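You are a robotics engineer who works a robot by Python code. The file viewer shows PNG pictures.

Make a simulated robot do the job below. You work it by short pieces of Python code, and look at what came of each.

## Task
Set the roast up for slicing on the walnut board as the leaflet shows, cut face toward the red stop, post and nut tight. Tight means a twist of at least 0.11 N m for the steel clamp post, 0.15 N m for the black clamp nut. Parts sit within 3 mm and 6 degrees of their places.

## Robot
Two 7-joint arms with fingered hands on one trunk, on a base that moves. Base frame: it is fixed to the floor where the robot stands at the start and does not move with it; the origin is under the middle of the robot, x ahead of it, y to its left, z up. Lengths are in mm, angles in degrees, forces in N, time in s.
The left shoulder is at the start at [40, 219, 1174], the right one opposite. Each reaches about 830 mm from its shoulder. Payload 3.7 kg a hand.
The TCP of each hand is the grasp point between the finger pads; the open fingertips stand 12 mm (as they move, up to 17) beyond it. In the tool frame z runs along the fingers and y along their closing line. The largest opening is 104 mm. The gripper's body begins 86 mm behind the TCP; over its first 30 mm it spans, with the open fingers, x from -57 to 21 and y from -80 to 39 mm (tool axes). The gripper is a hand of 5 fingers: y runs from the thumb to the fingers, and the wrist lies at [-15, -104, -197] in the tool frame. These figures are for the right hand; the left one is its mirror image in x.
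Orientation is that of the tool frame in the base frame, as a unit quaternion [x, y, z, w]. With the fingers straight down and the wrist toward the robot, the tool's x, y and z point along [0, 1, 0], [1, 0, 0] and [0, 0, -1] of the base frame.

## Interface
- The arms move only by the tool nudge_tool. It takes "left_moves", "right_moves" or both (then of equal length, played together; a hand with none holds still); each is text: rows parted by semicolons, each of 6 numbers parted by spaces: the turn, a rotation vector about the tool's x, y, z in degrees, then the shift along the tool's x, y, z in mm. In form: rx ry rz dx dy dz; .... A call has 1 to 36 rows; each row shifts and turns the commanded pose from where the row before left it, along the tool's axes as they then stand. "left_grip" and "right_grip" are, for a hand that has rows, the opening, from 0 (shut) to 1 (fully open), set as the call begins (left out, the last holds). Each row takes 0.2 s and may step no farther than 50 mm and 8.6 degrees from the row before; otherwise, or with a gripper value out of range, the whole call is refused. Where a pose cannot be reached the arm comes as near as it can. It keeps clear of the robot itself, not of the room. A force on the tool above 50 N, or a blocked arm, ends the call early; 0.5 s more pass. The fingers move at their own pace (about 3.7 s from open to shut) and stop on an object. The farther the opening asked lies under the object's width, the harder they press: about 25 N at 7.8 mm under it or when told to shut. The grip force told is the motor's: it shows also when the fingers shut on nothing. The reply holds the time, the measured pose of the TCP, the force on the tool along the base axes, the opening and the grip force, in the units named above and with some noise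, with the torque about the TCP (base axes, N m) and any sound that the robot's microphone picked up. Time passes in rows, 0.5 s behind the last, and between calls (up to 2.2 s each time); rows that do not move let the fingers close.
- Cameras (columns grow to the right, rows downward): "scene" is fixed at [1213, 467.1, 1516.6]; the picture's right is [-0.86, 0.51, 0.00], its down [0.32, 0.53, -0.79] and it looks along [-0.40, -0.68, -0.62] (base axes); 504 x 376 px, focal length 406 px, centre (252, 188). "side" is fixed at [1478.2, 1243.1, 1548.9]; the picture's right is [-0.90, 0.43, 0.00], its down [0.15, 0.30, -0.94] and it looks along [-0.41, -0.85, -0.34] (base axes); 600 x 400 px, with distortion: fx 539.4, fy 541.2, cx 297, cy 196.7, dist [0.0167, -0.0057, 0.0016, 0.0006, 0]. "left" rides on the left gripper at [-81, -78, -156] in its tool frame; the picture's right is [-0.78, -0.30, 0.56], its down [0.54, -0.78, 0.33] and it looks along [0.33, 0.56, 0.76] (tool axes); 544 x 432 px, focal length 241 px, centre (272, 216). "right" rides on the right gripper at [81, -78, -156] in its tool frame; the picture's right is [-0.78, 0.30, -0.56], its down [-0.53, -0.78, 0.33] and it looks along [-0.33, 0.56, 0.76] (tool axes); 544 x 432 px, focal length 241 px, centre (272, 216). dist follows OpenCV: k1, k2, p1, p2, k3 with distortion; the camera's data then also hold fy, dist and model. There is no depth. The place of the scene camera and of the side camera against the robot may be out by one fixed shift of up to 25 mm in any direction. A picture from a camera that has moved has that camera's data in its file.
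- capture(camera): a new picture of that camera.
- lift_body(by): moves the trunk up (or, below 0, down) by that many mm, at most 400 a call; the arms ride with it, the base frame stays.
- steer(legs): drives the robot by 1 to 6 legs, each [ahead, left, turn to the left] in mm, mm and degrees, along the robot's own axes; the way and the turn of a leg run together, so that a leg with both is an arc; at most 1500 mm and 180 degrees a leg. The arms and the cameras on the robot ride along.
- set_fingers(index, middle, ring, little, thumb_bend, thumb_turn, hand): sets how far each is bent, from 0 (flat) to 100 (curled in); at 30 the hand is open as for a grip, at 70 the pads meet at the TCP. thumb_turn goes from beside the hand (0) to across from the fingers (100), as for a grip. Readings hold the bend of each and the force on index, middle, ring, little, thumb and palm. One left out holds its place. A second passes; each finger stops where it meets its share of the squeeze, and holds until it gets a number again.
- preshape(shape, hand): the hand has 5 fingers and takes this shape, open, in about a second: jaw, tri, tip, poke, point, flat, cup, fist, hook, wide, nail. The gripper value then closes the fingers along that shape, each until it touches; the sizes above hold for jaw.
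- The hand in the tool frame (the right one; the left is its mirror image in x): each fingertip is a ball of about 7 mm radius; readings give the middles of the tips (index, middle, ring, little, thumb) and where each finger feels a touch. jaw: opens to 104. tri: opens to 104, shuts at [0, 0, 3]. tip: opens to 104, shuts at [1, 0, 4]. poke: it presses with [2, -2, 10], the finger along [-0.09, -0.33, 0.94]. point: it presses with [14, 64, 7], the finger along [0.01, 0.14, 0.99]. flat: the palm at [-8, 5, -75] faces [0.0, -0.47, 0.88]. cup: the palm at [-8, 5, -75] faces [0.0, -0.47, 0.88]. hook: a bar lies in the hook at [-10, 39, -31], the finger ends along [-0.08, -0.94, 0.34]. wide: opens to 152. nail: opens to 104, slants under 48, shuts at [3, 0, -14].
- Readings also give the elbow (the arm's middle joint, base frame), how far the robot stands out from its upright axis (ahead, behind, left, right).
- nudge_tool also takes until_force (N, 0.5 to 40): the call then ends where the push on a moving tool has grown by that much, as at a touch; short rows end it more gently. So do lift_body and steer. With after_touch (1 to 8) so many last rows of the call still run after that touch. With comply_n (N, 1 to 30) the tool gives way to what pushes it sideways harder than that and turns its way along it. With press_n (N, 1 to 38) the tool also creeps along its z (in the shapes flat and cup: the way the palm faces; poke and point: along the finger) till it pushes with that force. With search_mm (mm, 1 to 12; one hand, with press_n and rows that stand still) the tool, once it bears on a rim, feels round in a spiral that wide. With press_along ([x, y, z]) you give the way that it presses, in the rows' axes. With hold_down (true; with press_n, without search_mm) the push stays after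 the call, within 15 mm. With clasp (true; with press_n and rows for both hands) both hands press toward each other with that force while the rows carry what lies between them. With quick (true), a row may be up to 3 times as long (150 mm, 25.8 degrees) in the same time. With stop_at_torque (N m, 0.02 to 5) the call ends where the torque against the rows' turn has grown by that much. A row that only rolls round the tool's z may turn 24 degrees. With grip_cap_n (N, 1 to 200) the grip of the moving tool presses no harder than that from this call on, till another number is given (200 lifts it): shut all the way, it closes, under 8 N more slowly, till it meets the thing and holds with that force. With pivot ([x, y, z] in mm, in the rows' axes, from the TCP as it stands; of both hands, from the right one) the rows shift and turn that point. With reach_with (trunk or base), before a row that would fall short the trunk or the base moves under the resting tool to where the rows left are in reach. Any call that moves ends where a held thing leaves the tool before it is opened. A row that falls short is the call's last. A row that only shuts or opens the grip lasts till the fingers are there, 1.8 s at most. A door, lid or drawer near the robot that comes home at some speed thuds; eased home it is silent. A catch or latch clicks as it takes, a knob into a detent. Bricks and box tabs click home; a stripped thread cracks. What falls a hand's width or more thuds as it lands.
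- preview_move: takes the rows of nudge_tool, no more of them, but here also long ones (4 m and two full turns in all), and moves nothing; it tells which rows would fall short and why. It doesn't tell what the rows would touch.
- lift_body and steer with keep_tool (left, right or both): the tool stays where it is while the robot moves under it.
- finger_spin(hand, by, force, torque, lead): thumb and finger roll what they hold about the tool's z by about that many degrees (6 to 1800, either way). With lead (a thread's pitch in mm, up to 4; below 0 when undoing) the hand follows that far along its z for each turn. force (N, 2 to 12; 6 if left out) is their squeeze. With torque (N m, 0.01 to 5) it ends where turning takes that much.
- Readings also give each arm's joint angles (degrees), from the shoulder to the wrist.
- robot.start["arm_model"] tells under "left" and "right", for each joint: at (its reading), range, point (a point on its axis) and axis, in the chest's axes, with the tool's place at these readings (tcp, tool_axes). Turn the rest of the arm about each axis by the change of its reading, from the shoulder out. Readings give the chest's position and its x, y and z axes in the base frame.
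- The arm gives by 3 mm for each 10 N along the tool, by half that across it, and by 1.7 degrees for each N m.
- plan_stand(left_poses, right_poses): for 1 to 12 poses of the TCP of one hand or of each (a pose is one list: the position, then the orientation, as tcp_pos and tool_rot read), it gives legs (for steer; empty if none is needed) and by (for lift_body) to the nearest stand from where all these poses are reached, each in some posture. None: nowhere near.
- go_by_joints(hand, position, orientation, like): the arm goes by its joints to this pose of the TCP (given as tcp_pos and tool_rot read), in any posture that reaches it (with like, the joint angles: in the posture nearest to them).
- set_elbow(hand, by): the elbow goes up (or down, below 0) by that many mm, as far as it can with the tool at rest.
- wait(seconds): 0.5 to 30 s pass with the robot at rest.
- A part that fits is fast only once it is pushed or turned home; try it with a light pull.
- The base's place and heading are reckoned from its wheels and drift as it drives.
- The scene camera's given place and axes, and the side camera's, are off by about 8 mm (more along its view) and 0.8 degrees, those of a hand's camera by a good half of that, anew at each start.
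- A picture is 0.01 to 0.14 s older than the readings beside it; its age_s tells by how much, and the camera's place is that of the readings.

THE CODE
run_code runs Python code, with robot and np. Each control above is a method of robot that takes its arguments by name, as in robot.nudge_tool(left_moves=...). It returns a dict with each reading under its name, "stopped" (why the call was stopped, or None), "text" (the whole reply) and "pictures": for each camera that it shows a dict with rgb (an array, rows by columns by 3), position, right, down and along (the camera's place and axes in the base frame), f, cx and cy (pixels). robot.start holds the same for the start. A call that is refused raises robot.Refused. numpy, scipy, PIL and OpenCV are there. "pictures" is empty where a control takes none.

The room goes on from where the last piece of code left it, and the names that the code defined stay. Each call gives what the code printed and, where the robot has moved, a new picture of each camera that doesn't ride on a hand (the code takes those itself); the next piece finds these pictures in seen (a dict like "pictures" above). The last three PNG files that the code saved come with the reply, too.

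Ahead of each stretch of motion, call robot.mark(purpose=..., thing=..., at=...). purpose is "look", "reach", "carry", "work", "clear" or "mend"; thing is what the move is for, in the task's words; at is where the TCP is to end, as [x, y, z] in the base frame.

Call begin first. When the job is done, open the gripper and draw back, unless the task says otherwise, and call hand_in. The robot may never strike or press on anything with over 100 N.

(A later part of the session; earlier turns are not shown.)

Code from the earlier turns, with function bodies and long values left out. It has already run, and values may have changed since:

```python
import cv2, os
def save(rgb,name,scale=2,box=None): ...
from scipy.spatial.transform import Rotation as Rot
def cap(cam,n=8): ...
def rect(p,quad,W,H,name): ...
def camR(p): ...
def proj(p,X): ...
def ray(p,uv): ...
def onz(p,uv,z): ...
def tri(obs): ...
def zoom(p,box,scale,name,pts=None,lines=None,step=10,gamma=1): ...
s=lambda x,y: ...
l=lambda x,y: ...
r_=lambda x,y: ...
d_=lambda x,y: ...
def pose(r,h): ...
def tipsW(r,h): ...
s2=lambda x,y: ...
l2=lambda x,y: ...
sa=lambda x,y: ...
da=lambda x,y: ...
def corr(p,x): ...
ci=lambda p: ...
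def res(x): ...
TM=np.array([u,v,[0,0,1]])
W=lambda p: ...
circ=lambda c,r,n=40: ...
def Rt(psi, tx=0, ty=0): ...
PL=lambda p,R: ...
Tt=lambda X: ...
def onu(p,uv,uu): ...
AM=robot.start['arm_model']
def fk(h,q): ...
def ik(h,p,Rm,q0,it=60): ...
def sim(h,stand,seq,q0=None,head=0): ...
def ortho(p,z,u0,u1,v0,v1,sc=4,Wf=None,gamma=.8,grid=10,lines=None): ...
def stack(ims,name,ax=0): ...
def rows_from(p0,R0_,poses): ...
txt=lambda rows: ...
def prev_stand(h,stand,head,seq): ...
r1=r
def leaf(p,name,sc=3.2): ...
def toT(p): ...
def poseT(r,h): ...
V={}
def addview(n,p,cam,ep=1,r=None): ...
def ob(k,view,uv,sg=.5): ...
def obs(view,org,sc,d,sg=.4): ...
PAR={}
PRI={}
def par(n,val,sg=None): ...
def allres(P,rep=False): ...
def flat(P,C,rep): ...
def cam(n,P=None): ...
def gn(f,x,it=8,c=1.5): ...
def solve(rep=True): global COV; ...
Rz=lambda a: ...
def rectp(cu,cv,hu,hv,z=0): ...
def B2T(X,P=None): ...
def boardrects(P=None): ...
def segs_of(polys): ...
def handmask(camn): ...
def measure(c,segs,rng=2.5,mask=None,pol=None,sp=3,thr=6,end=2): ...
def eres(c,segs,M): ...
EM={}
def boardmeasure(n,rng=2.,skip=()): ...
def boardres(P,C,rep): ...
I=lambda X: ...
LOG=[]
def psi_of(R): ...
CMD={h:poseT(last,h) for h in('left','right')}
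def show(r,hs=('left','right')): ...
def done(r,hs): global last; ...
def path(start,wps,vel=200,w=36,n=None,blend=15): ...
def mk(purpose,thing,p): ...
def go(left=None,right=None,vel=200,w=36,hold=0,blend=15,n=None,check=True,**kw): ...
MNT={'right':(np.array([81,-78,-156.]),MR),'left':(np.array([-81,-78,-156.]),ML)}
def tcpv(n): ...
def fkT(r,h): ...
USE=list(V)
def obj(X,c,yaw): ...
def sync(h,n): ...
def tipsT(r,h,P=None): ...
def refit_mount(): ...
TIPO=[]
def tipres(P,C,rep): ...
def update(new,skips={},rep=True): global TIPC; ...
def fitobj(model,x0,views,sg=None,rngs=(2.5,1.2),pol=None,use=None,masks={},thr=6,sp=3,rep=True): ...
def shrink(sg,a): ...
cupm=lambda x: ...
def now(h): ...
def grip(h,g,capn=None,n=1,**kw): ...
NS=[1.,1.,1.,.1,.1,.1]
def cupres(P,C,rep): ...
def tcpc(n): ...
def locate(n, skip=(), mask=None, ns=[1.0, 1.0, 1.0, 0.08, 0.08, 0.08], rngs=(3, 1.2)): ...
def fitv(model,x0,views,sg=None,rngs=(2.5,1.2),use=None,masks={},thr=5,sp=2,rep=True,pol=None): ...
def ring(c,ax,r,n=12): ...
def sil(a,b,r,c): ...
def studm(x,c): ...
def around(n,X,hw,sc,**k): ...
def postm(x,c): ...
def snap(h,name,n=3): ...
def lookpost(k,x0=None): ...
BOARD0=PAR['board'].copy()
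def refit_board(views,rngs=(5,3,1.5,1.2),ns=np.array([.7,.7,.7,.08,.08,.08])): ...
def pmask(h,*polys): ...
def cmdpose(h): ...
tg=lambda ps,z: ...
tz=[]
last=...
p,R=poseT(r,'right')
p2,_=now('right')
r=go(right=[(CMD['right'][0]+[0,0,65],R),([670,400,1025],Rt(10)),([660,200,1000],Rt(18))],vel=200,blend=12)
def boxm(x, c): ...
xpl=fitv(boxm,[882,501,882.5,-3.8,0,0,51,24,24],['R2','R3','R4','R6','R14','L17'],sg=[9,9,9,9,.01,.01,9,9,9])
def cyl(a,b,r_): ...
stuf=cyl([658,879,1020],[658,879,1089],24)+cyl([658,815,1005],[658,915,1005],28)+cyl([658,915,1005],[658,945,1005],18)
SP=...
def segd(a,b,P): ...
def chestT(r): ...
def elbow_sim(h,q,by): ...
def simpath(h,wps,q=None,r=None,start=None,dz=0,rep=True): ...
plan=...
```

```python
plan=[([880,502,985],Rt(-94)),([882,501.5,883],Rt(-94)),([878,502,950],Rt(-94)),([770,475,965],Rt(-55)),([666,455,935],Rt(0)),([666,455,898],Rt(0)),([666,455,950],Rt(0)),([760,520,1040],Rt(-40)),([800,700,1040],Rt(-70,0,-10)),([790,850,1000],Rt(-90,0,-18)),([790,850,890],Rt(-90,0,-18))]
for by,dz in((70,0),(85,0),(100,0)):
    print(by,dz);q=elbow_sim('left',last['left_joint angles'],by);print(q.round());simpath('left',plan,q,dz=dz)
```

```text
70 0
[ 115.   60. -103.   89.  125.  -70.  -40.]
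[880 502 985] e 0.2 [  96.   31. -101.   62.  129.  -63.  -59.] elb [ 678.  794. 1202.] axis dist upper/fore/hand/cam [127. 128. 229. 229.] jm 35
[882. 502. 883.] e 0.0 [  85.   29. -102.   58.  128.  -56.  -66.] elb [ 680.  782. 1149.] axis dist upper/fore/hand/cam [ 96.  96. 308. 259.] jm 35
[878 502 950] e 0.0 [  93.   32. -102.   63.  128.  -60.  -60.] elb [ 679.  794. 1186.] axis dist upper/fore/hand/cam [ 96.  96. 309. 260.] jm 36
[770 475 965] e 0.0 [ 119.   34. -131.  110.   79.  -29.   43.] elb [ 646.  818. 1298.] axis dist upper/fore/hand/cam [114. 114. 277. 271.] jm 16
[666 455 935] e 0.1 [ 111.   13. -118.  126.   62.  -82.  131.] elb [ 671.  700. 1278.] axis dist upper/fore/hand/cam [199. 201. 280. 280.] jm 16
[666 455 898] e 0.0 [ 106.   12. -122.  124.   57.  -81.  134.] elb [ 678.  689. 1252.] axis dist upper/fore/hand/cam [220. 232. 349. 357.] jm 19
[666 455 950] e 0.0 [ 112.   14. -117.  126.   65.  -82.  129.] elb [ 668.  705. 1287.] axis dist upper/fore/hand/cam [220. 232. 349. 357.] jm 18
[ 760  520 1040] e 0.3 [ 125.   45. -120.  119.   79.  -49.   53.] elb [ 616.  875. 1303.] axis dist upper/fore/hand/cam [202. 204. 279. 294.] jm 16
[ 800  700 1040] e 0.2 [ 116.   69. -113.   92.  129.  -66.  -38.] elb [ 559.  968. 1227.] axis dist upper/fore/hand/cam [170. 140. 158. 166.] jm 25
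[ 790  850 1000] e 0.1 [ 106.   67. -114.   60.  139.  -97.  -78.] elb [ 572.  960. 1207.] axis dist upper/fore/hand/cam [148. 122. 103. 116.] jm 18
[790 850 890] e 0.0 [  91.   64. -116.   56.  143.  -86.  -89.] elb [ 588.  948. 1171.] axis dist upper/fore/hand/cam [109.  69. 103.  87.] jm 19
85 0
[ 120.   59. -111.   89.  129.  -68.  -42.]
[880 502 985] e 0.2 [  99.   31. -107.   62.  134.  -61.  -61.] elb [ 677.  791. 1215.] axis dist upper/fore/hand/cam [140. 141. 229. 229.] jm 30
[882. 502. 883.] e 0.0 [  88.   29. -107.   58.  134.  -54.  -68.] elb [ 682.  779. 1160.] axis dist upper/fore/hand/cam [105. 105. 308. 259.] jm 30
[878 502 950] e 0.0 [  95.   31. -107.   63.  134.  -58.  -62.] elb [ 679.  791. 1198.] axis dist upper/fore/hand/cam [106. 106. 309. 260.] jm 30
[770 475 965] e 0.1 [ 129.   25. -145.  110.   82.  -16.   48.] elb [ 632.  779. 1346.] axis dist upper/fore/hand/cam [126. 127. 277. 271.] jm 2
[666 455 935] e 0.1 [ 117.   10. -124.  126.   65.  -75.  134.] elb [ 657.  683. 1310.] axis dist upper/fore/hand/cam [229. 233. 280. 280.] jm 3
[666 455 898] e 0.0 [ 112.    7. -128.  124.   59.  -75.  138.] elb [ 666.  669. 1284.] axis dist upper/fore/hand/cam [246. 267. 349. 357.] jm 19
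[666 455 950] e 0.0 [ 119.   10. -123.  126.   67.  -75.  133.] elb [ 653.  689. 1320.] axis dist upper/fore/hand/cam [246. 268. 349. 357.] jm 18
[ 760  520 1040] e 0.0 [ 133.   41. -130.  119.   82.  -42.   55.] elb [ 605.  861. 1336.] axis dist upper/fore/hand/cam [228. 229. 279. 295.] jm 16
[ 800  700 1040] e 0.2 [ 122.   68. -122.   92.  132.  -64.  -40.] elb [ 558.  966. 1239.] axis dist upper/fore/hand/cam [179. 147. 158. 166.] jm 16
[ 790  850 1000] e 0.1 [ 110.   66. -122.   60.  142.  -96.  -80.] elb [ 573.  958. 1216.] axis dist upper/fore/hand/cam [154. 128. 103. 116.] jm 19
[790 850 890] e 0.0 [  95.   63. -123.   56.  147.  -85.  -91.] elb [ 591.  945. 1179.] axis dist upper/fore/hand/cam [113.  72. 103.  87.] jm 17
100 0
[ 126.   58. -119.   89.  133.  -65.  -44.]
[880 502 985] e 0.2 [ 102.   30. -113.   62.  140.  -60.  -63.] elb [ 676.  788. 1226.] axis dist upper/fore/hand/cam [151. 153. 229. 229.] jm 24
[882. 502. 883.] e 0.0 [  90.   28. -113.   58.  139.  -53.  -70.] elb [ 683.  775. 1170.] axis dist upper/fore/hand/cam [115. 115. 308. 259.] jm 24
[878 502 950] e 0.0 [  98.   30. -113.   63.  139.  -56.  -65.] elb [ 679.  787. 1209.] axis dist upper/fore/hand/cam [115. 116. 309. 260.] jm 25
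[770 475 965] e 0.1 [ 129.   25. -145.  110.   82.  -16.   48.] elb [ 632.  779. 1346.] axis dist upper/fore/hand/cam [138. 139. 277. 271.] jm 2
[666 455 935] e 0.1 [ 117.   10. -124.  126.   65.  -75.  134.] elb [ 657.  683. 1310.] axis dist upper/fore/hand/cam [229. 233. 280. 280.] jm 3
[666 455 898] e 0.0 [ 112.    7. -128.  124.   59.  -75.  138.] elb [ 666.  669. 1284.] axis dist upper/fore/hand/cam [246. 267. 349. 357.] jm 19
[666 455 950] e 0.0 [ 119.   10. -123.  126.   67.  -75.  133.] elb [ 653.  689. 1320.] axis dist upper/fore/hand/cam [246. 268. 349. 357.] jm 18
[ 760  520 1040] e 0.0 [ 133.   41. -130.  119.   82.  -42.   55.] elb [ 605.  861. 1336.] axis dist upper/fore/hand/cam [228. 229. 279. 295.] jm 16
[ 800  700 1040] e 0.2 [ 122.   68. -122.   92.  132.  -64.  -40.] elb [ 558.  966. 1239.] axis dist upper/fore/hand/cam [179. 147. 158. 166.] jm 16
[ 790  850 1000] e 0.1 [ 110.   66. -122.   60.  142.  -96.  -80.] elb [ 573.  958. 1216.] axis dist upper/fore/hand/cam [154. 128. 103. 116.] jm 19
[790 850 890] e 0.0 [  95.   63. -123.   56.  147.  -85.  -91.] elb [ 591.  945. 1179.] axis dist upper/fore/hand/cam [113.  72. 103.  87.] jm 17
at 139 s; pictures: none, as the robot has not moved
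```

```python
mk('reach','black spike plate',[882,501.5,883])
r=done(robot.set_elbow(hand='left',by=80),['left'])
r=done(robot.preshape(shape='tri',hand='left'),['left'])
def est(h):
    p,R=poseT(last,h);p2,R2_=now(h);return (p+p2)/2,Rot.concatenate([R,R2_]).mean()
CMD['left']=est('left')
wp=[([880,510,985],Rt(-94)),([882,501.5,922],Rt(-94))]
simpath('left',wp+[([882,501.5,883],Rt(-94))])
r=go(left=wp,left_grip=.66,vel=140); print(r['left_fingertips'])
snap('left','L18');locate('L18',(5,))
x2=fitv(boxm,xpl,['L18'],sg=[3,3,.5,3]+[.01]*5)
zoom(cam('L18'),(0,0,544,432),2,'l.png',lines=boardrects()+list(boxm(xpl,cam('L18'))),pts=tipsT(last,'left',tcpc('L18')),step=50)
around('L18',tcpc('L18')[0],70,7,pts=tipsT(last,'left',tcpc('L18')),gamma=.6).save('a.png')
```

```text
t 140.4 stopped None chest z 1176.8 {}
left [ 821.68  649.75 1102.6 ] [-79.86   0.18   0.18] cmd [ 822.11  648.9  1103.91] [-79.8   -0.03   0.05] 
   F [ 0.57 -0.27  0.1 ] T [-0.02 -0.04  0.  ] w 103.6 g 0.1 [0.0, 0.1, 0.0, 0.0, 0.0, 0.1] 
   q [118.2, 59.9, -107.1, 88.6, 127.1, -69.0, -41.1] elb [ 584.  935. 1255.]
t 141.3 stopped None chest z 1176.8 {}
left [ 821.83  649.61 1102.3 ] [-79.86   0.18   0.18] cmd [ 822.11  648.9  1103.91] [-79.8   -0.03   0.05] 
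   F [ 0.14 -0.14  0.1 ] T [ 0.02  0.01 -0.02] w 102.1 g 0.0 [0.0, 0.0, 0.0, 0.0, 0.1, 0.0] 
   q [118.0, 59.9, -106.9, 88.7, 127.0, -69.0, -41.0] elb [ 587.  935. 1257.]
[880 510 985] e 0.2 [  98.   32. -104.   63.  132.  -63.  -60.] elb [ 676.  798. 1209.] axis dist upper/fore/hand/cam [132. 133. 229. 229.] jm 32
[882. 502. 922.] e 0.0 [  91.   30. -105.   60.  132.  -58.  -64.] elb [ 681.  786. 1177.] axis dist upper/fore/hand/cam [112. 112. 318. 265.] jm 32
[882. 502. 883.] e 0.0 [  87.   29. -105.   58.  132.  -55.  -67.] elb [ 681.  780. 1155.] axis dist upper/fore/hand/cam [101. 101. 308. 259.] jm 32
t 144.0 stopped None chest z 1178.5 {"left joints allow a turn about the tool's z of": [30.0, -40.0]}
left [881.19 498.98 922.4 ] [-93.87   0.21  -0.1 ] cmd [882.  501.5 922. ] [-94.   0.   0.] 
   F [-0.58  0.56  0.1 ] T [0.01 0.   0.02] w 70.0 g 0.1 [0.1, 0.0, 0.1, 0.1, 0.0, 0.0] 
   q [91.1, 30.4, -104.8, 60.7, 131.4, -57.4, -63.8] elb [ 680.  785. 1180.]
[[-9.2, 42.4, 3.7], [9.4, 41.1, 4.6], [25.0, -6.3, -55.1], [37.0, -8.8, -61.2], [0.2, -42.1, 3.0]]
L18 n [-1.59 -1.64 -0.95 -0.02 -0.02 -0.21] 344 rms 0.23 tcp [881.38 498.81 922.42] [-93.68   0.05  -0.25]
fit [881.19 501.59 883.46  -3.5   -0.    -0.    51.51  24.6   25.09] +- [0.06 0.07 0.18 0.07 0.01 0.01 0.01 0.01 0.01] {'L18': (211, 0.44)}
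at 144 s; pictures: scene, side, l.png, a.png
```

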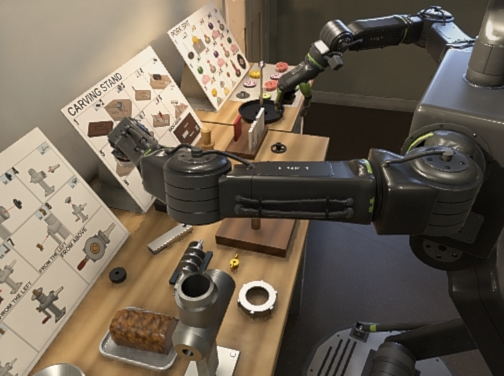

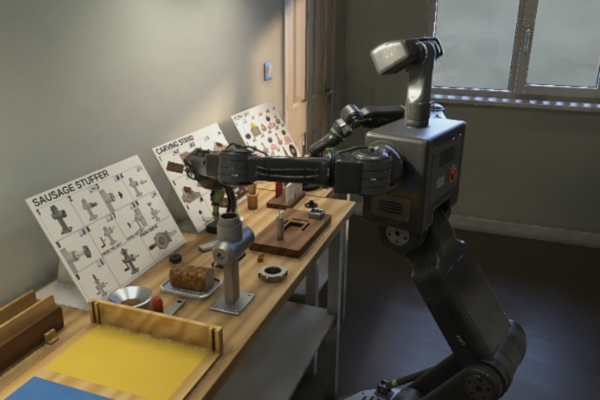

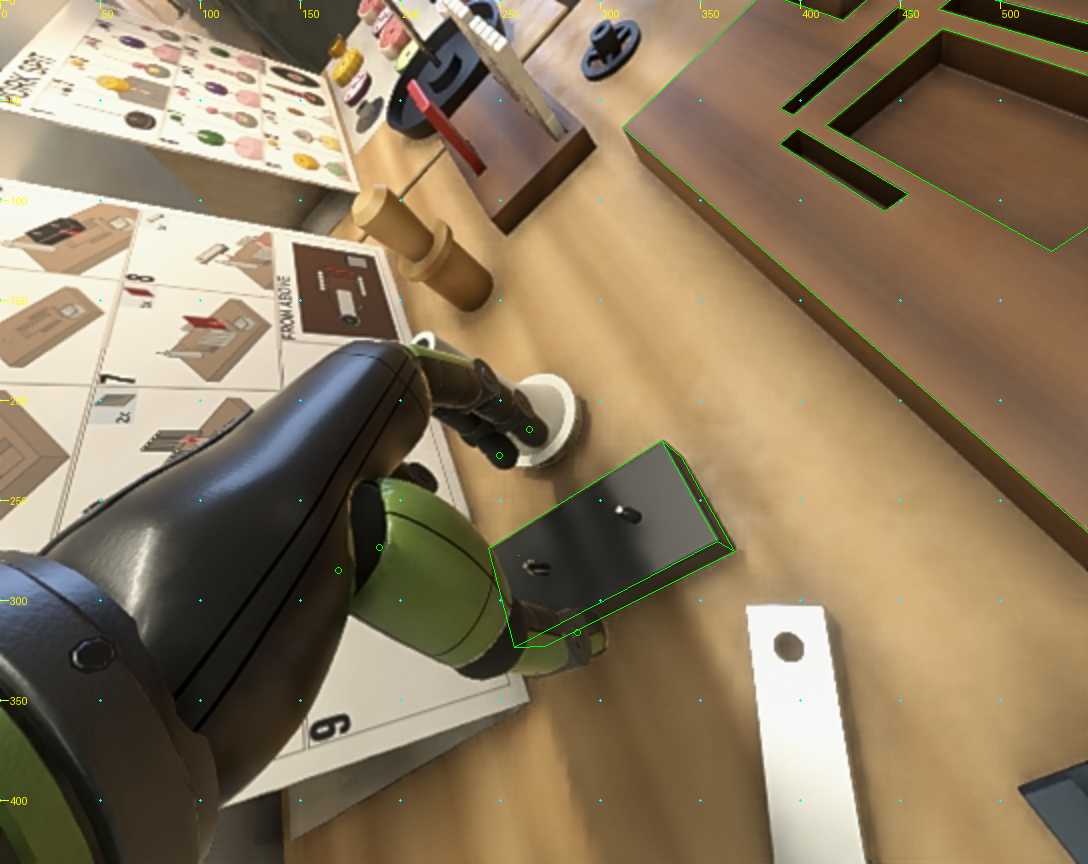

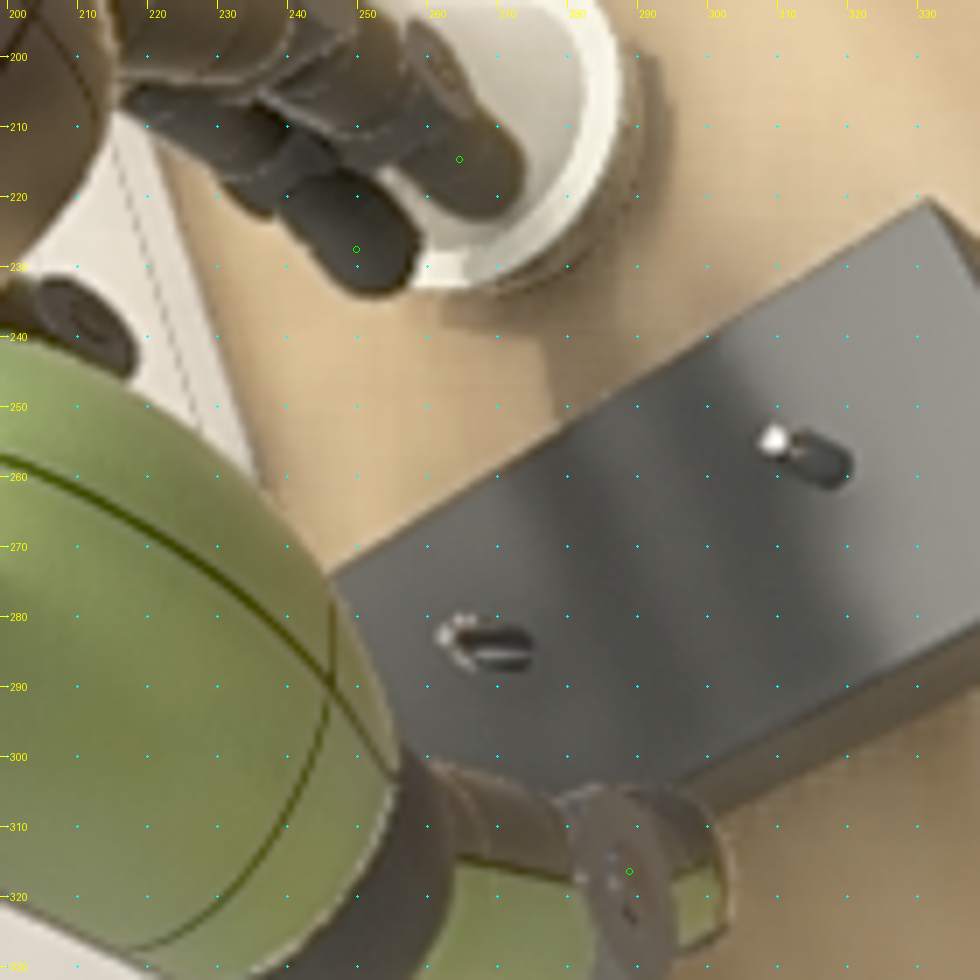

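```python
PAR['board0']=BOARD0.copy()
OLD=[n for n in V if n in('S','D') or (n[0] in 'LR' and int(n[1:])<14)]
def boardres(P,C,rep):
    P0_=dict(P);P0_['board']=P['board0']; sgs=[segs_of(boardrects(P)),segs_of(boardrects(P0_))]; e=[]
    for n,M in EM.items():
        if n in C and len(M):
            d=eres(C[n],sgs[n in OLD],M); cnt=np.bincount(M[:,0].astype(int))[M[:,0].astype(int)]; e.append(d/(.3*np.sqrt(np.maximum(1,cnt/3))))
    e.append(((np.array([P['p_'+k] for k in 'ABCD'])-sgs[1][:4,0])/.5).ravel()); e.append([(P['board'][2]-P['board0'][2])/.02])
    z=np.array([P['p_t%d'%i][2] for i in range(1,11)]); e.append((z-z.mean())/.2)
    return np.concatenate(e)
par('plate0',xpl,[9,9,9,9,.01,.01,9,9,9])
PE={n:measure(cam(n),boxm(xpl,cam(n)),2,handmask('left') if n=='L18' else None,sp=6) for n in['R2','R3','R4','R6','R17','L17','L18','L1']}
def plres(P,C,rep): return np.concatenate([eres(C[n],boxm(P['plate0'],C[n]),M)/.6 for n,M in PE.items() if n in C])
q=proj(cam('L18'),tcpc('L18')[0]).round()-70
for i,uv in((0,(473,170)),(1,(372,249)),(4,(655,865))): TIPO.append(('L18','L18',i,q+np.array(uv)/7))
obs('L18',(0,0),2,dict(barhole=(788.5,646.5),b1=(746,605),b2=(824,605)),.6)
EXTRA=[boardres,tipres,cupres,plres]
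USE+=['R6','R8','R9']
refit_mount()
update(['L17','R17','L18'])
print(PAR['plate0'],tcpc('L18')[0],psi_of(tcpc('L18')[1]),PAR['shape'])
```

```text
left 19 [ -80.87  -77.39 -157.02] [0.68 0.95 0.63]
right 18 [  80.71  -77.82 -154.05] [0.77 0.91 0.82]
S pts rms 0.48 [('rackc', array([-0.5,  1.3])), ('lf3', array([1.8, 0.3]))]
D pts rms 0.4 [('A', array([-0.3, -1.4]))]
L0 pts rms 0.43 [('C', array([-1.2, -0.3]))]
R0 pts rms 0.5 [('posttop', array([ 1.3, -1.3])), ('tablec', array([ 1.4, -0. ]))]
L1 pts rms 0.25 []
R1 pts rms 0.13 []
L2 pts rms 0.21 []
R2 pts rms 0.19 []
R3 pts rms 0.17 []
L18 pts rms 0.32 []
tips [ 0.1  -0.05  0.06  0.44  0.07 -0.63  0.48 -0.03  0.19 -0.15  0.07  0.61  0.64 -1.2   0.32  0.19 -0.53  0.35]
m_left [3.67 1.42 1.61 0.26 0.17 0.5 ] +- [0.81 0.7  1.5  0.11 0.14 0.09]
m_right [ 0.21 -2.81 -7.54 -0.08  0.08 -0.13] +- [0.61 0.68 1.19 0.11 0.12 0.08]
i_left [ 0.1   0.52 -0.16 -0.  ] +- [0.31 0.56 0.37 0.11]
i_right [-0.39 -0.31  0.3  -0.06] +- [0.29 0.56 0.43 0.08]
board [666.89 446.63 888.03  -0.97] +- [0.49 0.63 0.78 0.14]
n_L17 [-1.07  1.68  1.06  0.27  0.14  0.12] +- [1.7  1.18 1.08 0.14 0.22 0.1 ]
n_R17 [ 0.17 -1.08 -0.77 -0.03 -0.07  0.11] +- [1.01 0.99 0.87 0.12 0.15 0.13]
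n_L18 [-1.39 -0.76 -0.38  0.06 -0.03 -0.01] +- [0.65 0.62 0.75 0.07 0.07 0.07]
[881.85 501.56 883.89  -4.    -0.     0.    51.42  24.55  25.01] [881.32 498.05 921.92] [-93.88   0.04  -0.16] [  79.77  150.08    9.95   25.91   52.86   37.18  -20.04    4.66   32.76  -66.11   28.66    4.66  -40.3  -112.1    23.87]
at 144 s; pictures: none, as the robot has not moved
```

```python
for n in('L17','R17'): PRI['n_'+n]=(np.zeros(6),np.array(NS))
solve(False);print(PAR['board'],tcpc('L18')[0]);BOARD0=PAR['board0'].copy()
CMD['left']=(np.array([881.3,498.6,922.2]),Rt(-93.87,.1,-.15))
r=go(left=[([881.9,501.1,905],Rt(-94)),([881.9,501.1,882.8],Rt(-94))],left_grip=.6,vel=60,blend=3)
print(est('left')[0])
snap('left','L19');locate('L19',(5,))
xpl=PAR['plate0'];x2=fitv(boxm,xpl,['L19'],sg=[3,3,.1,3]+[.01]*5,masks={'L19':handmask('left')});p,R=tcpc('L19');print('plate in tool',R.inv().apply(x2[:3]-p))
around('L19',p,90,5,pts=tipsT(last,'left',tcpc('L19')),lines=boxm(x2,cam('L19')),gamma=.6).save('a.png')
```

```text
[666.86 446.25 887.94  -0.85] [881.24 498.01 921.96]
t 146.2 stopped None chest z 1178.5 {"left joints allow a turn about the tool's z of": [30.0, -40.0]}
left [881.58 504.86 882.  ] [-94.43  -0.15  -0.05] cmd [881.9 501.1 882.8] [-94.   0.   0.] 
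   F [ 0.51 -0.91  0.  ] T [-0.04  0.02  0.01] w 62.1 g 0.1 [0.1, 0.0, 0.0, 0.1, 0.1, 0.1] 
   q [85.9, 30.4, -103.2, 58.8, 130.4, -55.6, -67.6] elb [ 678.  785. 1150.]
[881.   504.71 881.5 ]
L19 n [-0.25 -0.82 -0.14 -0.01 -0.03 -0.06] 228 rms 0.16 tcp [880.14 503.97 881.55] [-94.23  -0.32  -0.05]
fit [881.79 502.03 883.9   -3.58  -0.    -0.    51.45  24.55  25.01] +- [0.04 0.09 0.09 0.12 0.01 0.01 0.01 0.01 0.01] {'L19': (138, 0.4)}
plate in tool [ 1.78  1.82 -2.34]
at 146 s; pictures: scene, side, a.png
```

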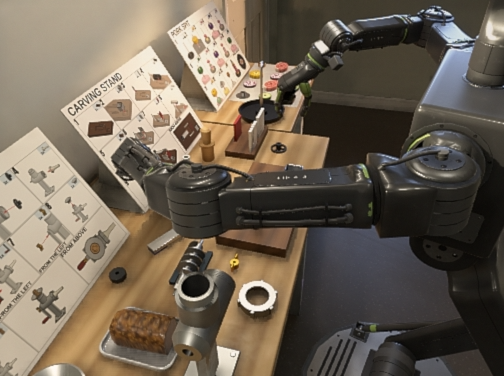

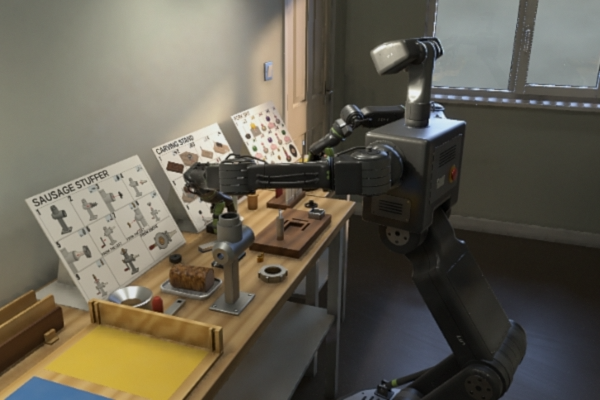

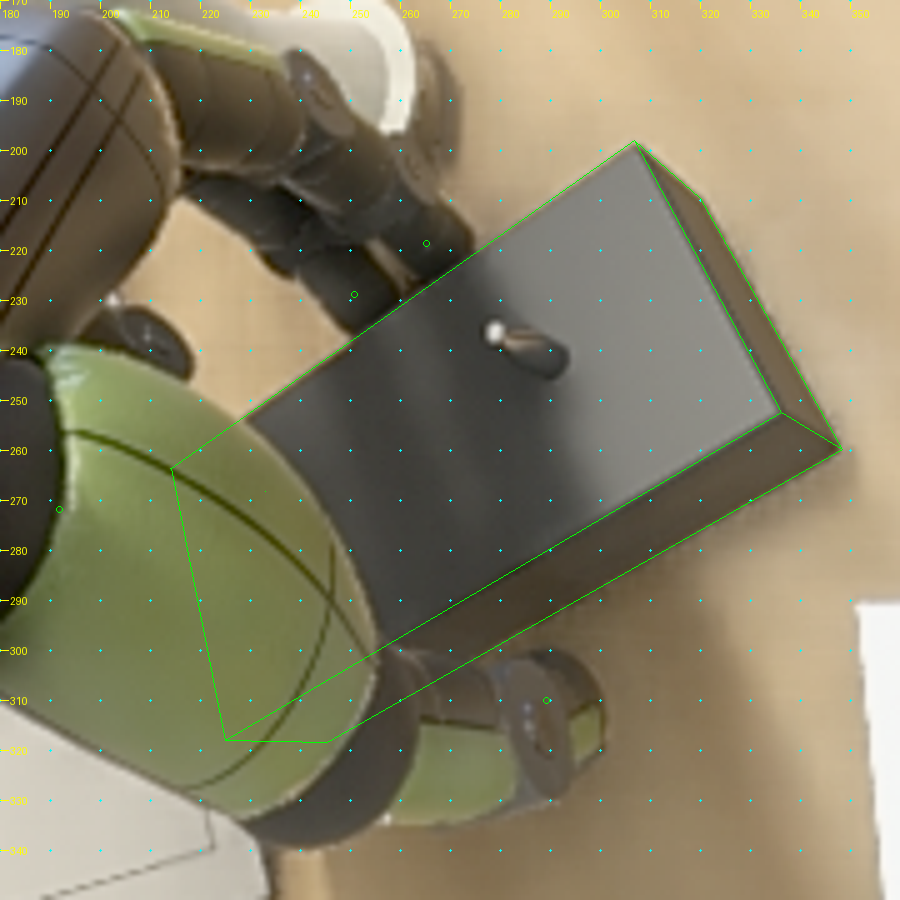

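```python
CMD['left']=(np.array([881.3,504.0,882.0]),Rt(-94.15,-.1,0))
r=go(left=[([882,501.6,882.7],Rt(-94))],left_grip=.3,grip_cap_n=15,hold=5); print(r['left_fingertips'])
print(est('left')[0])
rc=B2T([0,PAR['shape'][2],0]);by=PAR['board'][3];print(rc)
for mid in ([770,475,965],Rt(-40)),([770,475,965],Rt(-70)),([800,480,965],Rt(-35)):
    simpath('left',[([878,502,950],Rt(-94)),mid,(rc+[0,0,50],Rt(by)),(rc+[0,0,10],Rt(by))]);print()
```

```text
t 147.6 stopped None chest z 1178.5 {'left_mean force': [0.11, 0.08, 0.3], 'left_touch': [[-8.4, 23.3, 4.0], [8.4, 24.1, 4.0], None, None, [0.3, -26.9, 3.6]], 'right_mean force': [-0.3, -0.22, 0.07], "left joints allow a turn about the tool's z of": [30.0, -40.0]}
left [881.5 501.6 882.9] [-94.43  -0.26  -0.01] cmd [882.  501.6 882.7] [-94.   0.   0.] 
   F [-0.14 -0.14 -0.6 ] T [-0.02 -0.01 -0.03] w 43.5 g 15.4 [7.4, 7.6, 0.0, 0.0, 14.9, 0.0] 
   q [85.9, 29.9, -103.1, 58.2, 130.4, -55.9, -67.6] elb [ 679.  782. 1153.]
[[-8.2, 29.1, 4.4], [8.9, 28.5, 3.7], [23.6, -7.4, -61.9], [36.3, -8.0, -66.8], [-0.1, -30.7, 2.5]]
[881.01 501.83 882.39]
[667.01 456.19 887.94]
[878 502 950] e 0.0 [  93.   32. -103.   63.  130.  -59.  -61.] elb [ 678.  793. 1190.] axis dist upper/fore/hand/cam [ 97.  97. 306. 256.] jm 34
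[770 475 965] e 0.0 [ 123.   29. -135.  114.   65.  -35.   73.] elb [ 644.  795. 1320.] axis dist upper/fore/hand/cam [119. 119. 278. 271.] jm 9
[667. 456. 938.] e 0.1 [ 116.   12. -123.  126.   64.  -76.  133.] elb [ 661.  691. 1305.] axis dist upper/fore/hand/cam [222. 225. 291. 292.] jm 13
[667. 456. 898.] e 0.0 [ 110.    9. -127.  124.   57.  -76.  137.] elb [ 670.  677. 1277.] axis dist upper/fore/hand/cam [239. 257. 347. 354.] jm 18

[878 502 950] e 0.0 [  93.   32. -103.   63.  130.  -59.  -61.] elb [ 678.  793. 1190.] axis dist upper/fore/hand/cam [ 97.  97. 306. 256.] jm 34
[770 475 965] e 0.2 [ 115.   37. -127.  105.  102.  -29.    5.] elb [ 650.  829. 1278.] axis dist upper/fore/hand/cam [118. 119. 278. 270.] jm 20
[667. 456. 938.] e 0.2 [ 111.   14. -119.  126.   62.  -81.  130.] elb [ 671.  703. 1282.] axis dist upper/fore/hand/cam [194. 192. 276. 276.] jm 13
[667. 456. 898.] e 0.0 [ 106.   12. -123.  124.   56.  -80.  133.] elb [ 678.  690. 1255.] axis dist upper/fore/hand/cam [221. 233. 347. 354.] jm 18

[878 502 950] e 0.0 [  93.   32. -103.   63.  130.  -59.  -61.] elb [ 678.  793. 1190.] axis dist upper/fore/hand/cam [ 97.  97. 306. 256.] jm 34
[800 480 965] e 0.0 [ 124.   27. -138.  109.   68.  -33.   75.] elb [ 644.  783. 1326.] axis dist upper/fore/hand/cam [119. 119. 283. 271.] jm 8
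[667. 456. 938.] e 0.1 [ 118.   10. -125.  126.   65.  -73.  134.] elb [ 654.  683. 1318.] axis dist upper/fore/hand/cam [229. 234. 295. 296.] jm 10
[667. 456. 898.] e 0.0 [ 113.    7. -129.  124.   58.  -73.  138.] elb [ 665.  668. 1289.] axis dist upper/fore/hand/cam [250. 272. 347. 354.] jm 18
at 148 s; pictures: scene, side
```

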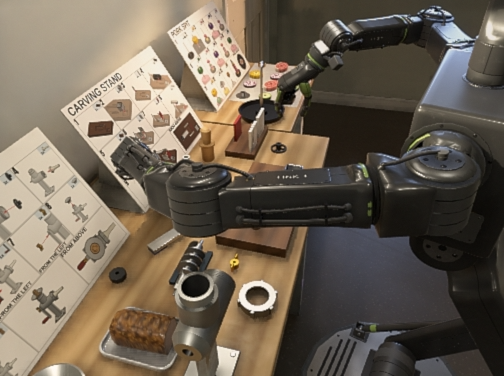

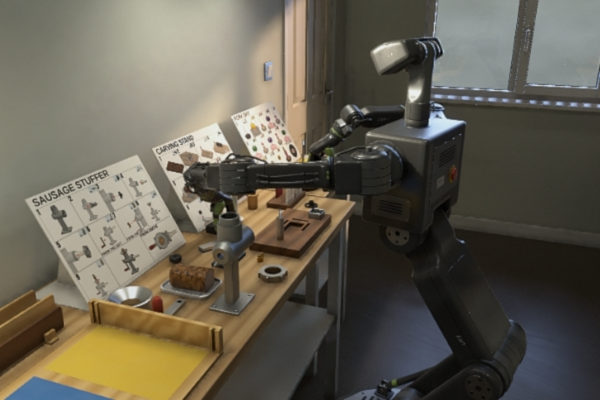

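```python
mk('carry','black spike plate',rc+[0,0,10])
r=go(left=[([880,502,950],Rt(-94)),([770,475,962],Rt(-65)),(rc+[4,0,55],Rt(by-4)),(rc+[1.3,0,32],Rt(by))],vel=130,blend=10); print(r['left_fingertips'])
snap('left','L20');snap('right','R20');snap('scene','S20')
def held_mask(n,model,x,d=5,base=None):
    m=handmask(V[n]['cam']).copy() if base is None else base.copy(); uv=proj(cam(n),model(x,cam(n)).reshape(-1,3)); t=np.zeros_like(m)
    cv2.fillConvexPoly(t,cv2.convexHull(uv.astype(np.int32)),1); return m|cv2.dilate(t,np.ones((2*d+1,2*d+1),np.uint8))
def other_mask(n,r=None):
    # the other hand as seen from view n
    h='left' if V[n]['cam']=='right' else 'right'; p,R=poseT(V[n]['r'],h); sx=1 if h=='right' else -1
    X=np.array([[x*sx,y,z] for x in(-58,26) for y,z in((-45,12),(45,12),(65,-40),(45,-129),(-80,-100),(-150,-200),(-60,-220))]); 
    m=handmask(V[n]['cam']).copy(); c=cam(n); Y=p+R.apply(X); ok=(Y-c['position'])@c['along']>40
    if ok.sum()>2: cv2.fillConvexPoly(m,cv2.convexHull(proj(c,Y[ok]).clip(-3000,3000).astype(np.int32)),1)
    return m
p,R=est('left');x0=np.r_[p+R.apply([0,-1.3,-1.2]),psi_of(R)[0]+90,0,0,xpl[6:]]
locate('L20',(5,),held_mask('L20',boxm,x0));locate('R20',(5,),held_mask('R20',boxm,x0,base=other_mask('R20')))
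def fingermask(h):
    m=np.zeros((432,544),np.uint8);cv2.fillPoly(m,[np.array([[0,265],[165,163],[215,165],[220,240],[245,265],[258,290],[298,290],[305,335],[255,350],[0,432]])],1);return m if h=='left' else m[:,::-1].copy()
x2=fitv(boxm,x0,['L20','R20'],sg=[3,3,1,3,3,3]+[.01]*3,masks={'L20':fingermask('left')},rngs=(4,2,1.2))
stack([around(n,x2[:3],(85,85),4,lines=list(boxm(x2,cam(n)))+boardrects(),gamma=.6,step=20) for n in('L20','R20')],'a.png',1)
```

```text
t 151.7 stopped None chest z 1177.3 {'left_touch': [[-9.6, 24.9, 4.0], [8.5, 24.0, 3.2], None, None, [0.2, -25.9, 3.3]], "left joints allow a turn about the tool's z of": [80.0, -60.0]}
left [667.53 456.52 920.5 ] [-1.05 -0.26  0.02] cmd [668.31 456.19 919.94] [-0.85  0.    0.  ] 
   F [ 0.28  0.43 -0.9 ] T [ 0.03  0.   -0.01] w 43.7 g 15.3 [7.1, 7.6, 0.0, 0.1, 14.8, 0.1] 
   q [106.3, 15.5, -118.0, 126.2, 57.6, -83.9, 129.8] elb [ 678.  709. 1255.]
[[-8.6, 29.1, 3.3], [8.9, 28.5, 3.7], [24.4, -5.0, -65.1], [36.7, -6.5, -71.2], [-0.1, -30.7, 2.5]]
L20 n [ 0.14 -1.24 -0.1  -0.06 -0.04  0.07] 373 rms 0.24 tcp [668.61 456.69 920.47] [-0.92 -0.25  0.1 ]
R20 n [-0.7   0.22 -0.19 -0.01 -0.03 -0.  ] 236 rms 0.12 tcp [661.71 196.29 996.8 ] [18.22 -0.18 -0.09]
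fit [667.2  456.76 921.59  90.53   0.86   0.13  51.45  24.59  25.01] +- [0.05 0.05 0.1  0.05 0.1  0.07 0.01 0.01 0.01] {'L20': (172, 0.34), 'R20': (216, 0.25)}
at 152 s; pictures: scene, side, a.png
```

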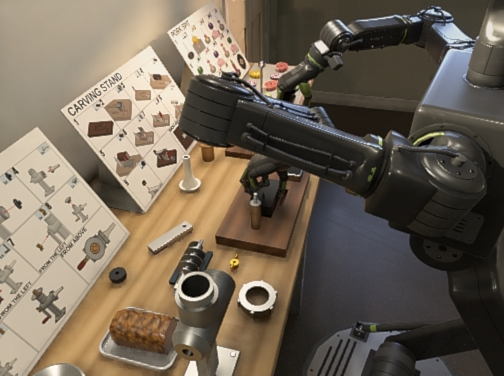

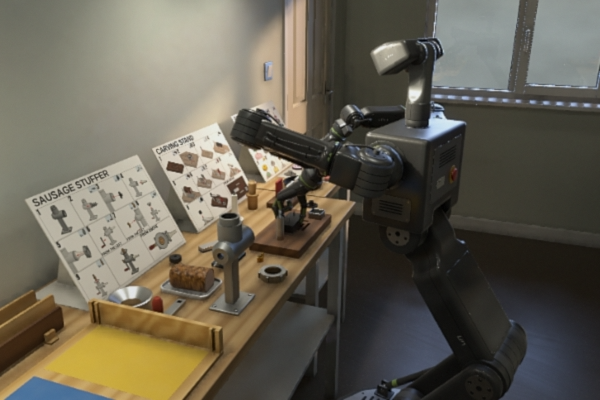

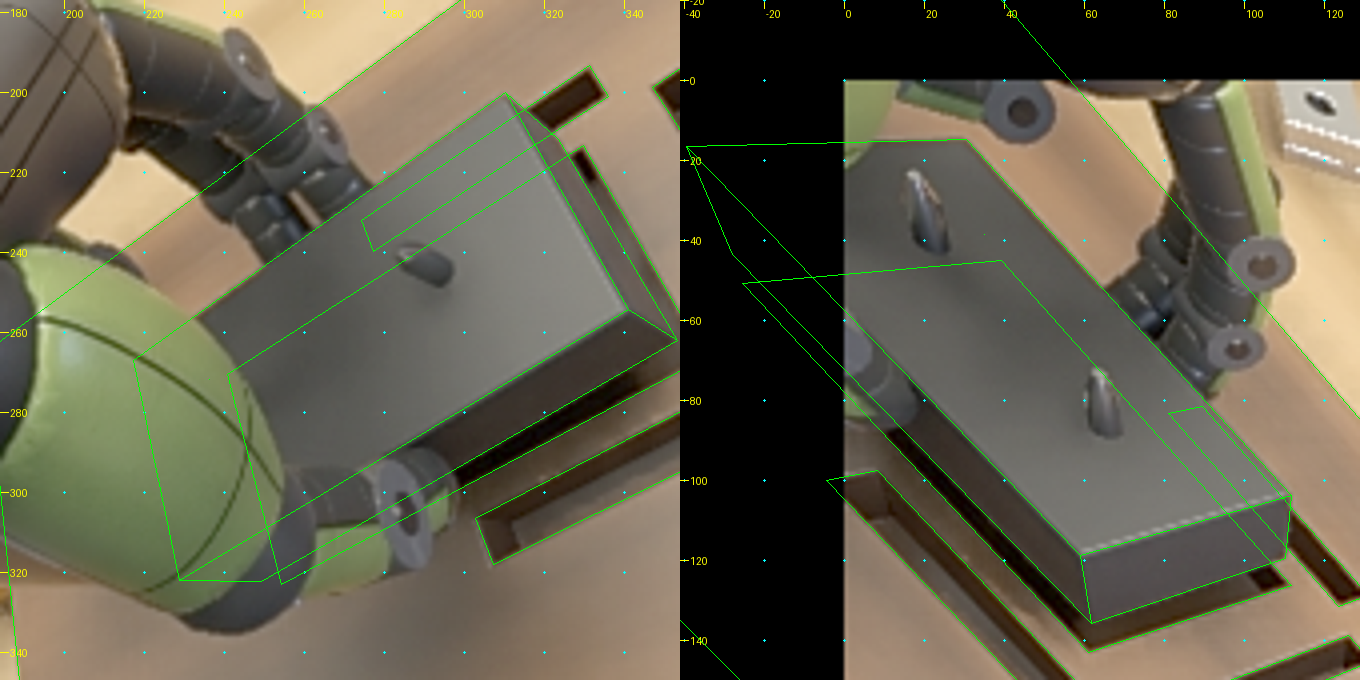

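```python
def fixpose(h,x,goal,yaw,tilt=1.):
    # hand pose that takes the object (x: point, yaw, tilt u, tilt v) to goal, upright at yaw
    Q=Rot.from_euler('z',yaw-x[3],degrees=True)*Rot.from_rotvec(-tilt*np.radians([-x[5],x[4],0])); p,R=CMD[h]
    return np.array(goal,float)+Q.apply(p-x[:3]),Q*R
p,R=fixpose('left',x2,[rc[0],rc[1],x2[2]-2],90+by);print(p,psi_of(R))
r=go(left=[(p,R),(p-[0,0,24],R)],vel=20,w=8,blend=.5,until_force=3.5); print(r['left_fingertips'])
def lookplate(k):
    a,b='L%d'%k,'R%d'%k
    snap('left',a);snap('right',b)
    p,R=est('left');x0=np.r_[p+R.apply([0,-1.3,-1.2]),90+by,0,0,xpl[6:]]
    locate(a,(5,),held_mask(a,boxm,x0));locate(b,(5,),held_mask(b,boxm,x0,base=other_mask(b)))
    x2=fitv(boxm,x0,[a,b],sg=[3,3,2,3,3,3]+[.01]*3,masks={a:fingermask('left')},rngs=(4,2,1.2),use={a:range(4),b:range(4)})
    stack([around(n,x2[:3],(85,85),4,lines=list(boxm(x2,cam(n)))[:4]+boardrects()[1:2],gamma=.6,step=20) for n in(a,b)],'a.png',1);return x2
x2=lookplate(21)
```

```text
[668.12 455.59 917.95] [-2.24 -0.86  0.14]
t 153.8 stopped stopped in row 8 (left hand): the force on the tool changed by as much as was asked; the commanded pose now lies on the row's line, as far along as the tool got chest z 1177.3 {'left_touch': [[-9.6, 23.7, 3.9], [9.1, 25.0, 4.1], None, None, [-0.1, -26.7, 3.4]], "left joints allow a turn about the tool's z of": [80.0, -60.0], 'stopped in row 8 (left hand)': "the force on the tool changed by as much as was asked; the commanded pose now lies on the row's line, as far along as the tool got"}
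left [668.12 454.97 902.4 ] [-2.28 -0.67  0.48] cmd [668.12 455.59 893.95] [-2.24 -0.86  0.14] 
   F [-0.35  0.06  0.9 ] T [ 0.03  0.05 -0.04] w 43.7 g 14.5 [6.8, 7.7, 0.0, 0.0, 16.3, 0.0] 
   q [103.7, 14.6, -119.8, 125.2, 53.8, -83.6, 130.1] elb [ 681.  701. 1244.]
[[-8.5, 28.4, 4.0], [9.3, 27.9, 4.3], [24.4, -5.0, -65.1], [36.7, -6.5, -71.2], [-0.1, -30.7, 2.5]]
L21 n [-0.1  -1.28 -0.41 -0.08 -0.06  0.04] 375 rms 0.23 tcp [669.32 455.1  901.89] [-2.22 -0.7   0.45]
R21 n [-0.73  0.11 -0.13 -0.01 -0.03  0.  ] 195 rms 0.12 tcp [661.74 196.26 996.53] [18.22 -0.16 -0.08]
fit [667.95 455.87 902.18  89.33  -0.6   -0.39  51.45  24.56  25.01] +- [0.08 0.08 0.17 0.07 0.19 0.11 0.01 0.01 0.01] {'L21': (109, 0.18), 'R21': (129, 0.25)}
at 154 s; pictures: scene, side, a.png
```

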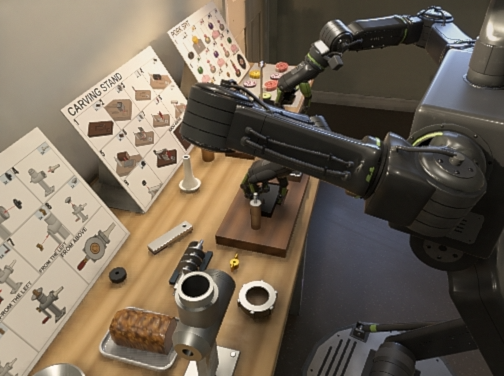

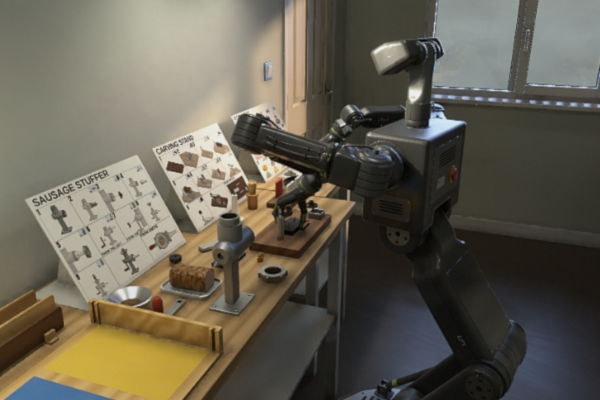

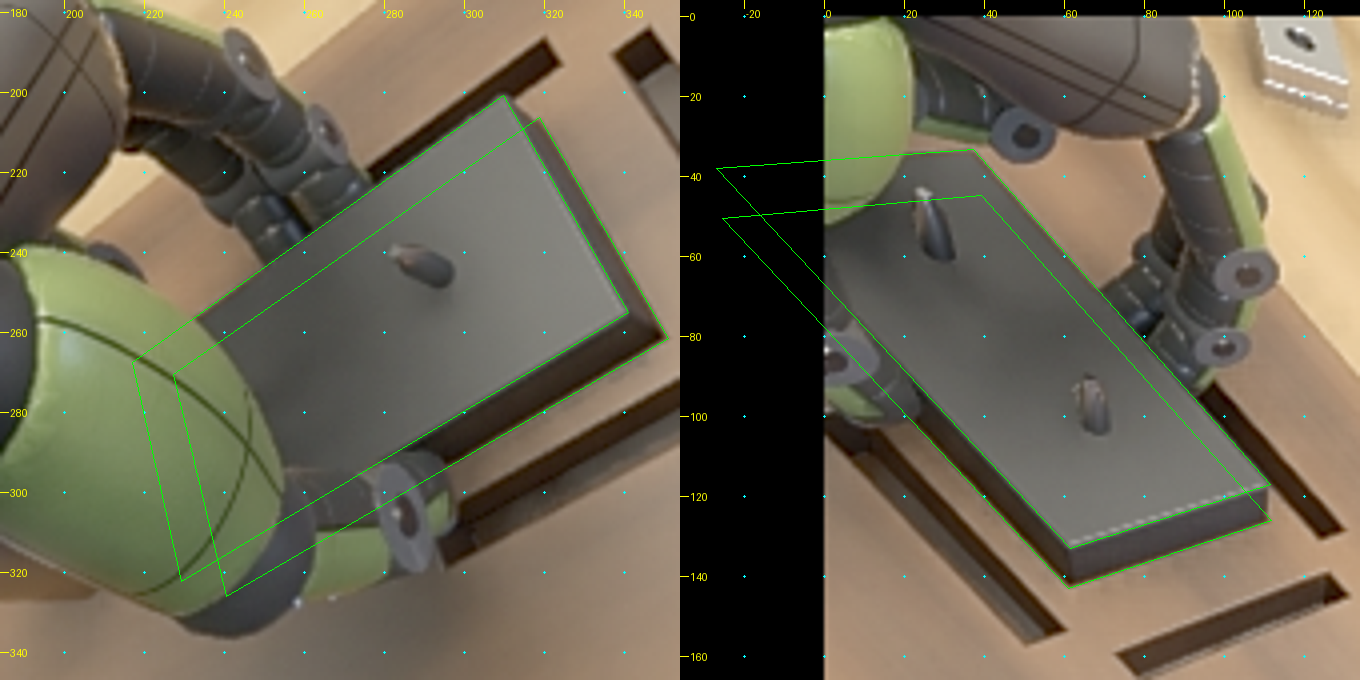

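```python
mk('clear','black spike plate',rc+[0,0,70])
r=grip('left',.62)
x2=lookplate(22)
```

```text
t 155.3 stopped None chest z 1177.3 {'left_mean force': [0.99, -0.87, 0.47], 'left_touch': [None, None, None, None, [-3.9, -43.9, 11.1]], 'right_mean force': [0.12, 0.3, 0.07], "left joints allow a turn about the tool's z of": [80.0, -60.0]}
left [670.44 455.51 901.2 ] [-2.28 -0.99  0.36] cmd [668.12 454.97 902.4 ] [-2.28 -0.67  0.48] 
   F [ 1.76  0.24 -0.5 ] T [-0.01 -0.01  0.03] w 64.5 g 0.0 [0.0, 0.0, 0.0, 0.0, 2.2, 0.0] 
   q [103.7, 14.5, -119.8, 125.3, 53.7, -83.7, 130.2] elb [ 681.  701. 1244.]
   tips [[-8.9, 39.1, 4.2], [8.6, 38.7, 3.3], [25.0, -6.4, -56.1], [36.7, -8.1, -63.5], [-0.1, -39.9, 3.3]]
L22 n [-1.31  0.62 -0.18 -0.04 -0.04  0.06] 373 rms 0.21 tcp [670.16 454.98 902.23] [-2.16 -0.84  0.44]
R22 n [-0.67  0.19 -0.27 -0.01 -0.03  0.  ] 190 rms 0.12 tcp [661.6  196.06 996.78] [18.2  -0.18 -0.09]
fit [667.75 455.94 897.54  89.66  -1.25  -0.05  51.45  24.56  25.01] +- [0.09 0.08 0.18 0.07 0.2  0.11 0.01 0.01 0.01] {'L22': (105, 0.4), 'R22': (132, 0.36)}
at 155 s; pictures: scene, side, a.png
```

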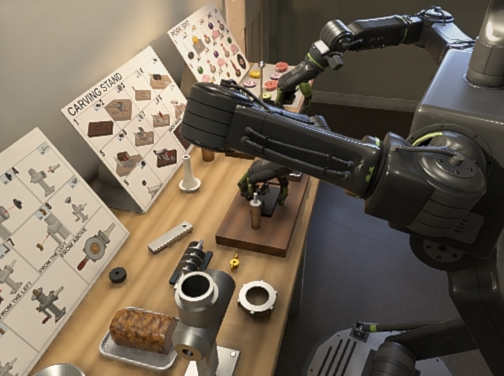

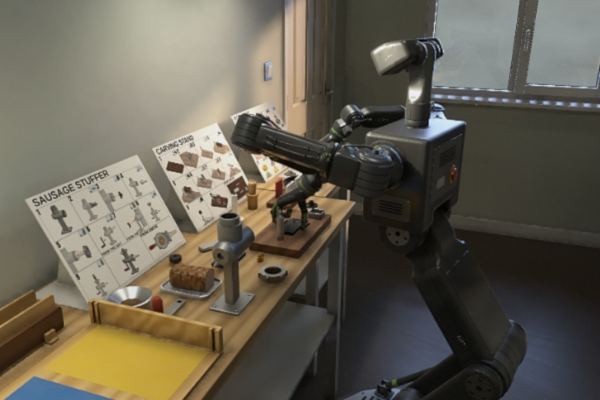

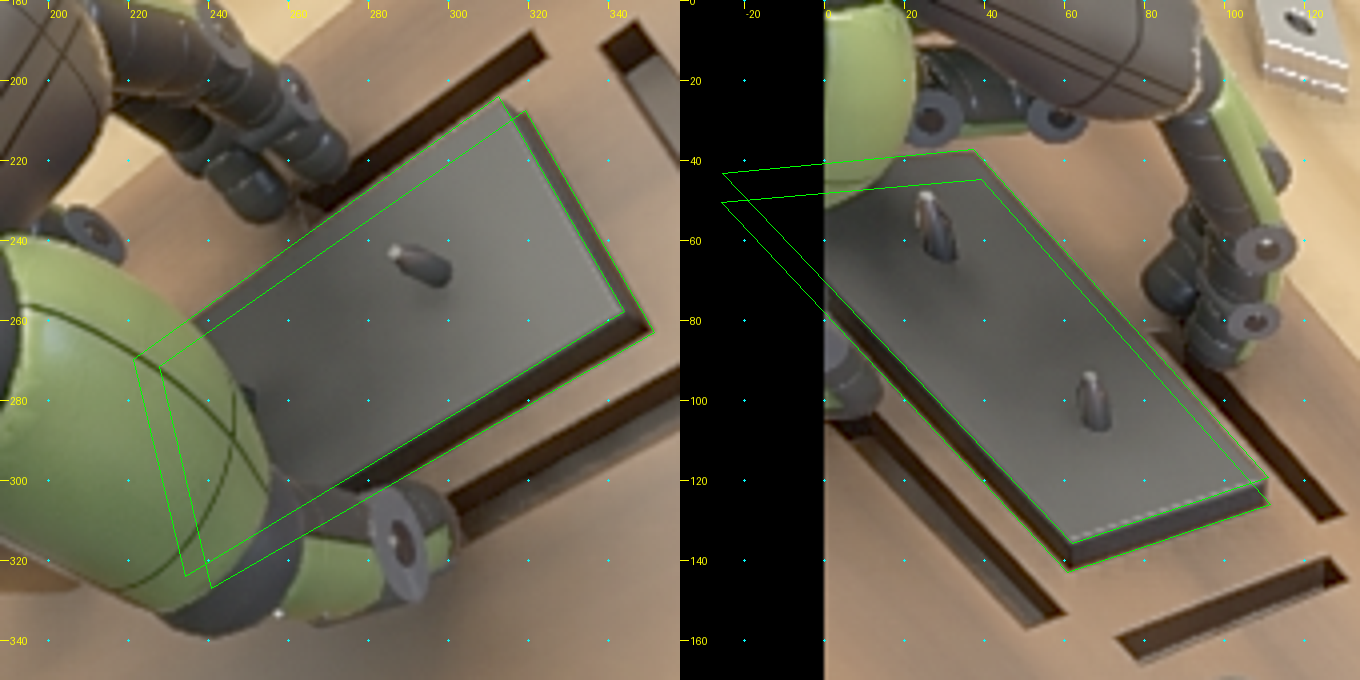

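```python
plate=x2.copy()
def roastpts(x,nA=15):
    # x: bottom centre, yaw (axis from cut face to butt), tilt u, tilt v, half length, half width, height, wall height
    Rm=(Rot.from_rotvec(np.radians([-x[5],x[4],0]))).as_matrix()@Rz(x[3]); L,w,h,h0=x[6:10]
    a=np.linspace(0,np.pi,nA); pr=np.vstack([[w*.85,0],np.c_[w*np.cos(a),h0+(h-h0)*np.sin(a)],[-w*.85,0],[w*.85,0]])
    return [np.c_[np.full(len(pr),s_*L),pr]@Rm.T+x[:3] for s_ in(-1,0,1)]
xr=np.array([789,845,861,-3,0,0,50,29,54,24.])
stack([stack([around(n,xr[:3]+[0,0,25],(50,40),7,lines=roastpts(xr),gamma=.7) for n in('S','D')],None,1),stack([around(n,xr[:3]+[0,0,25],(50,40),7,lines=roastpts(xr),gamma=.7) for n in('L0','L1')],None,1)],'a.png')
```

```text
at 155 s; pictures: a.png
```

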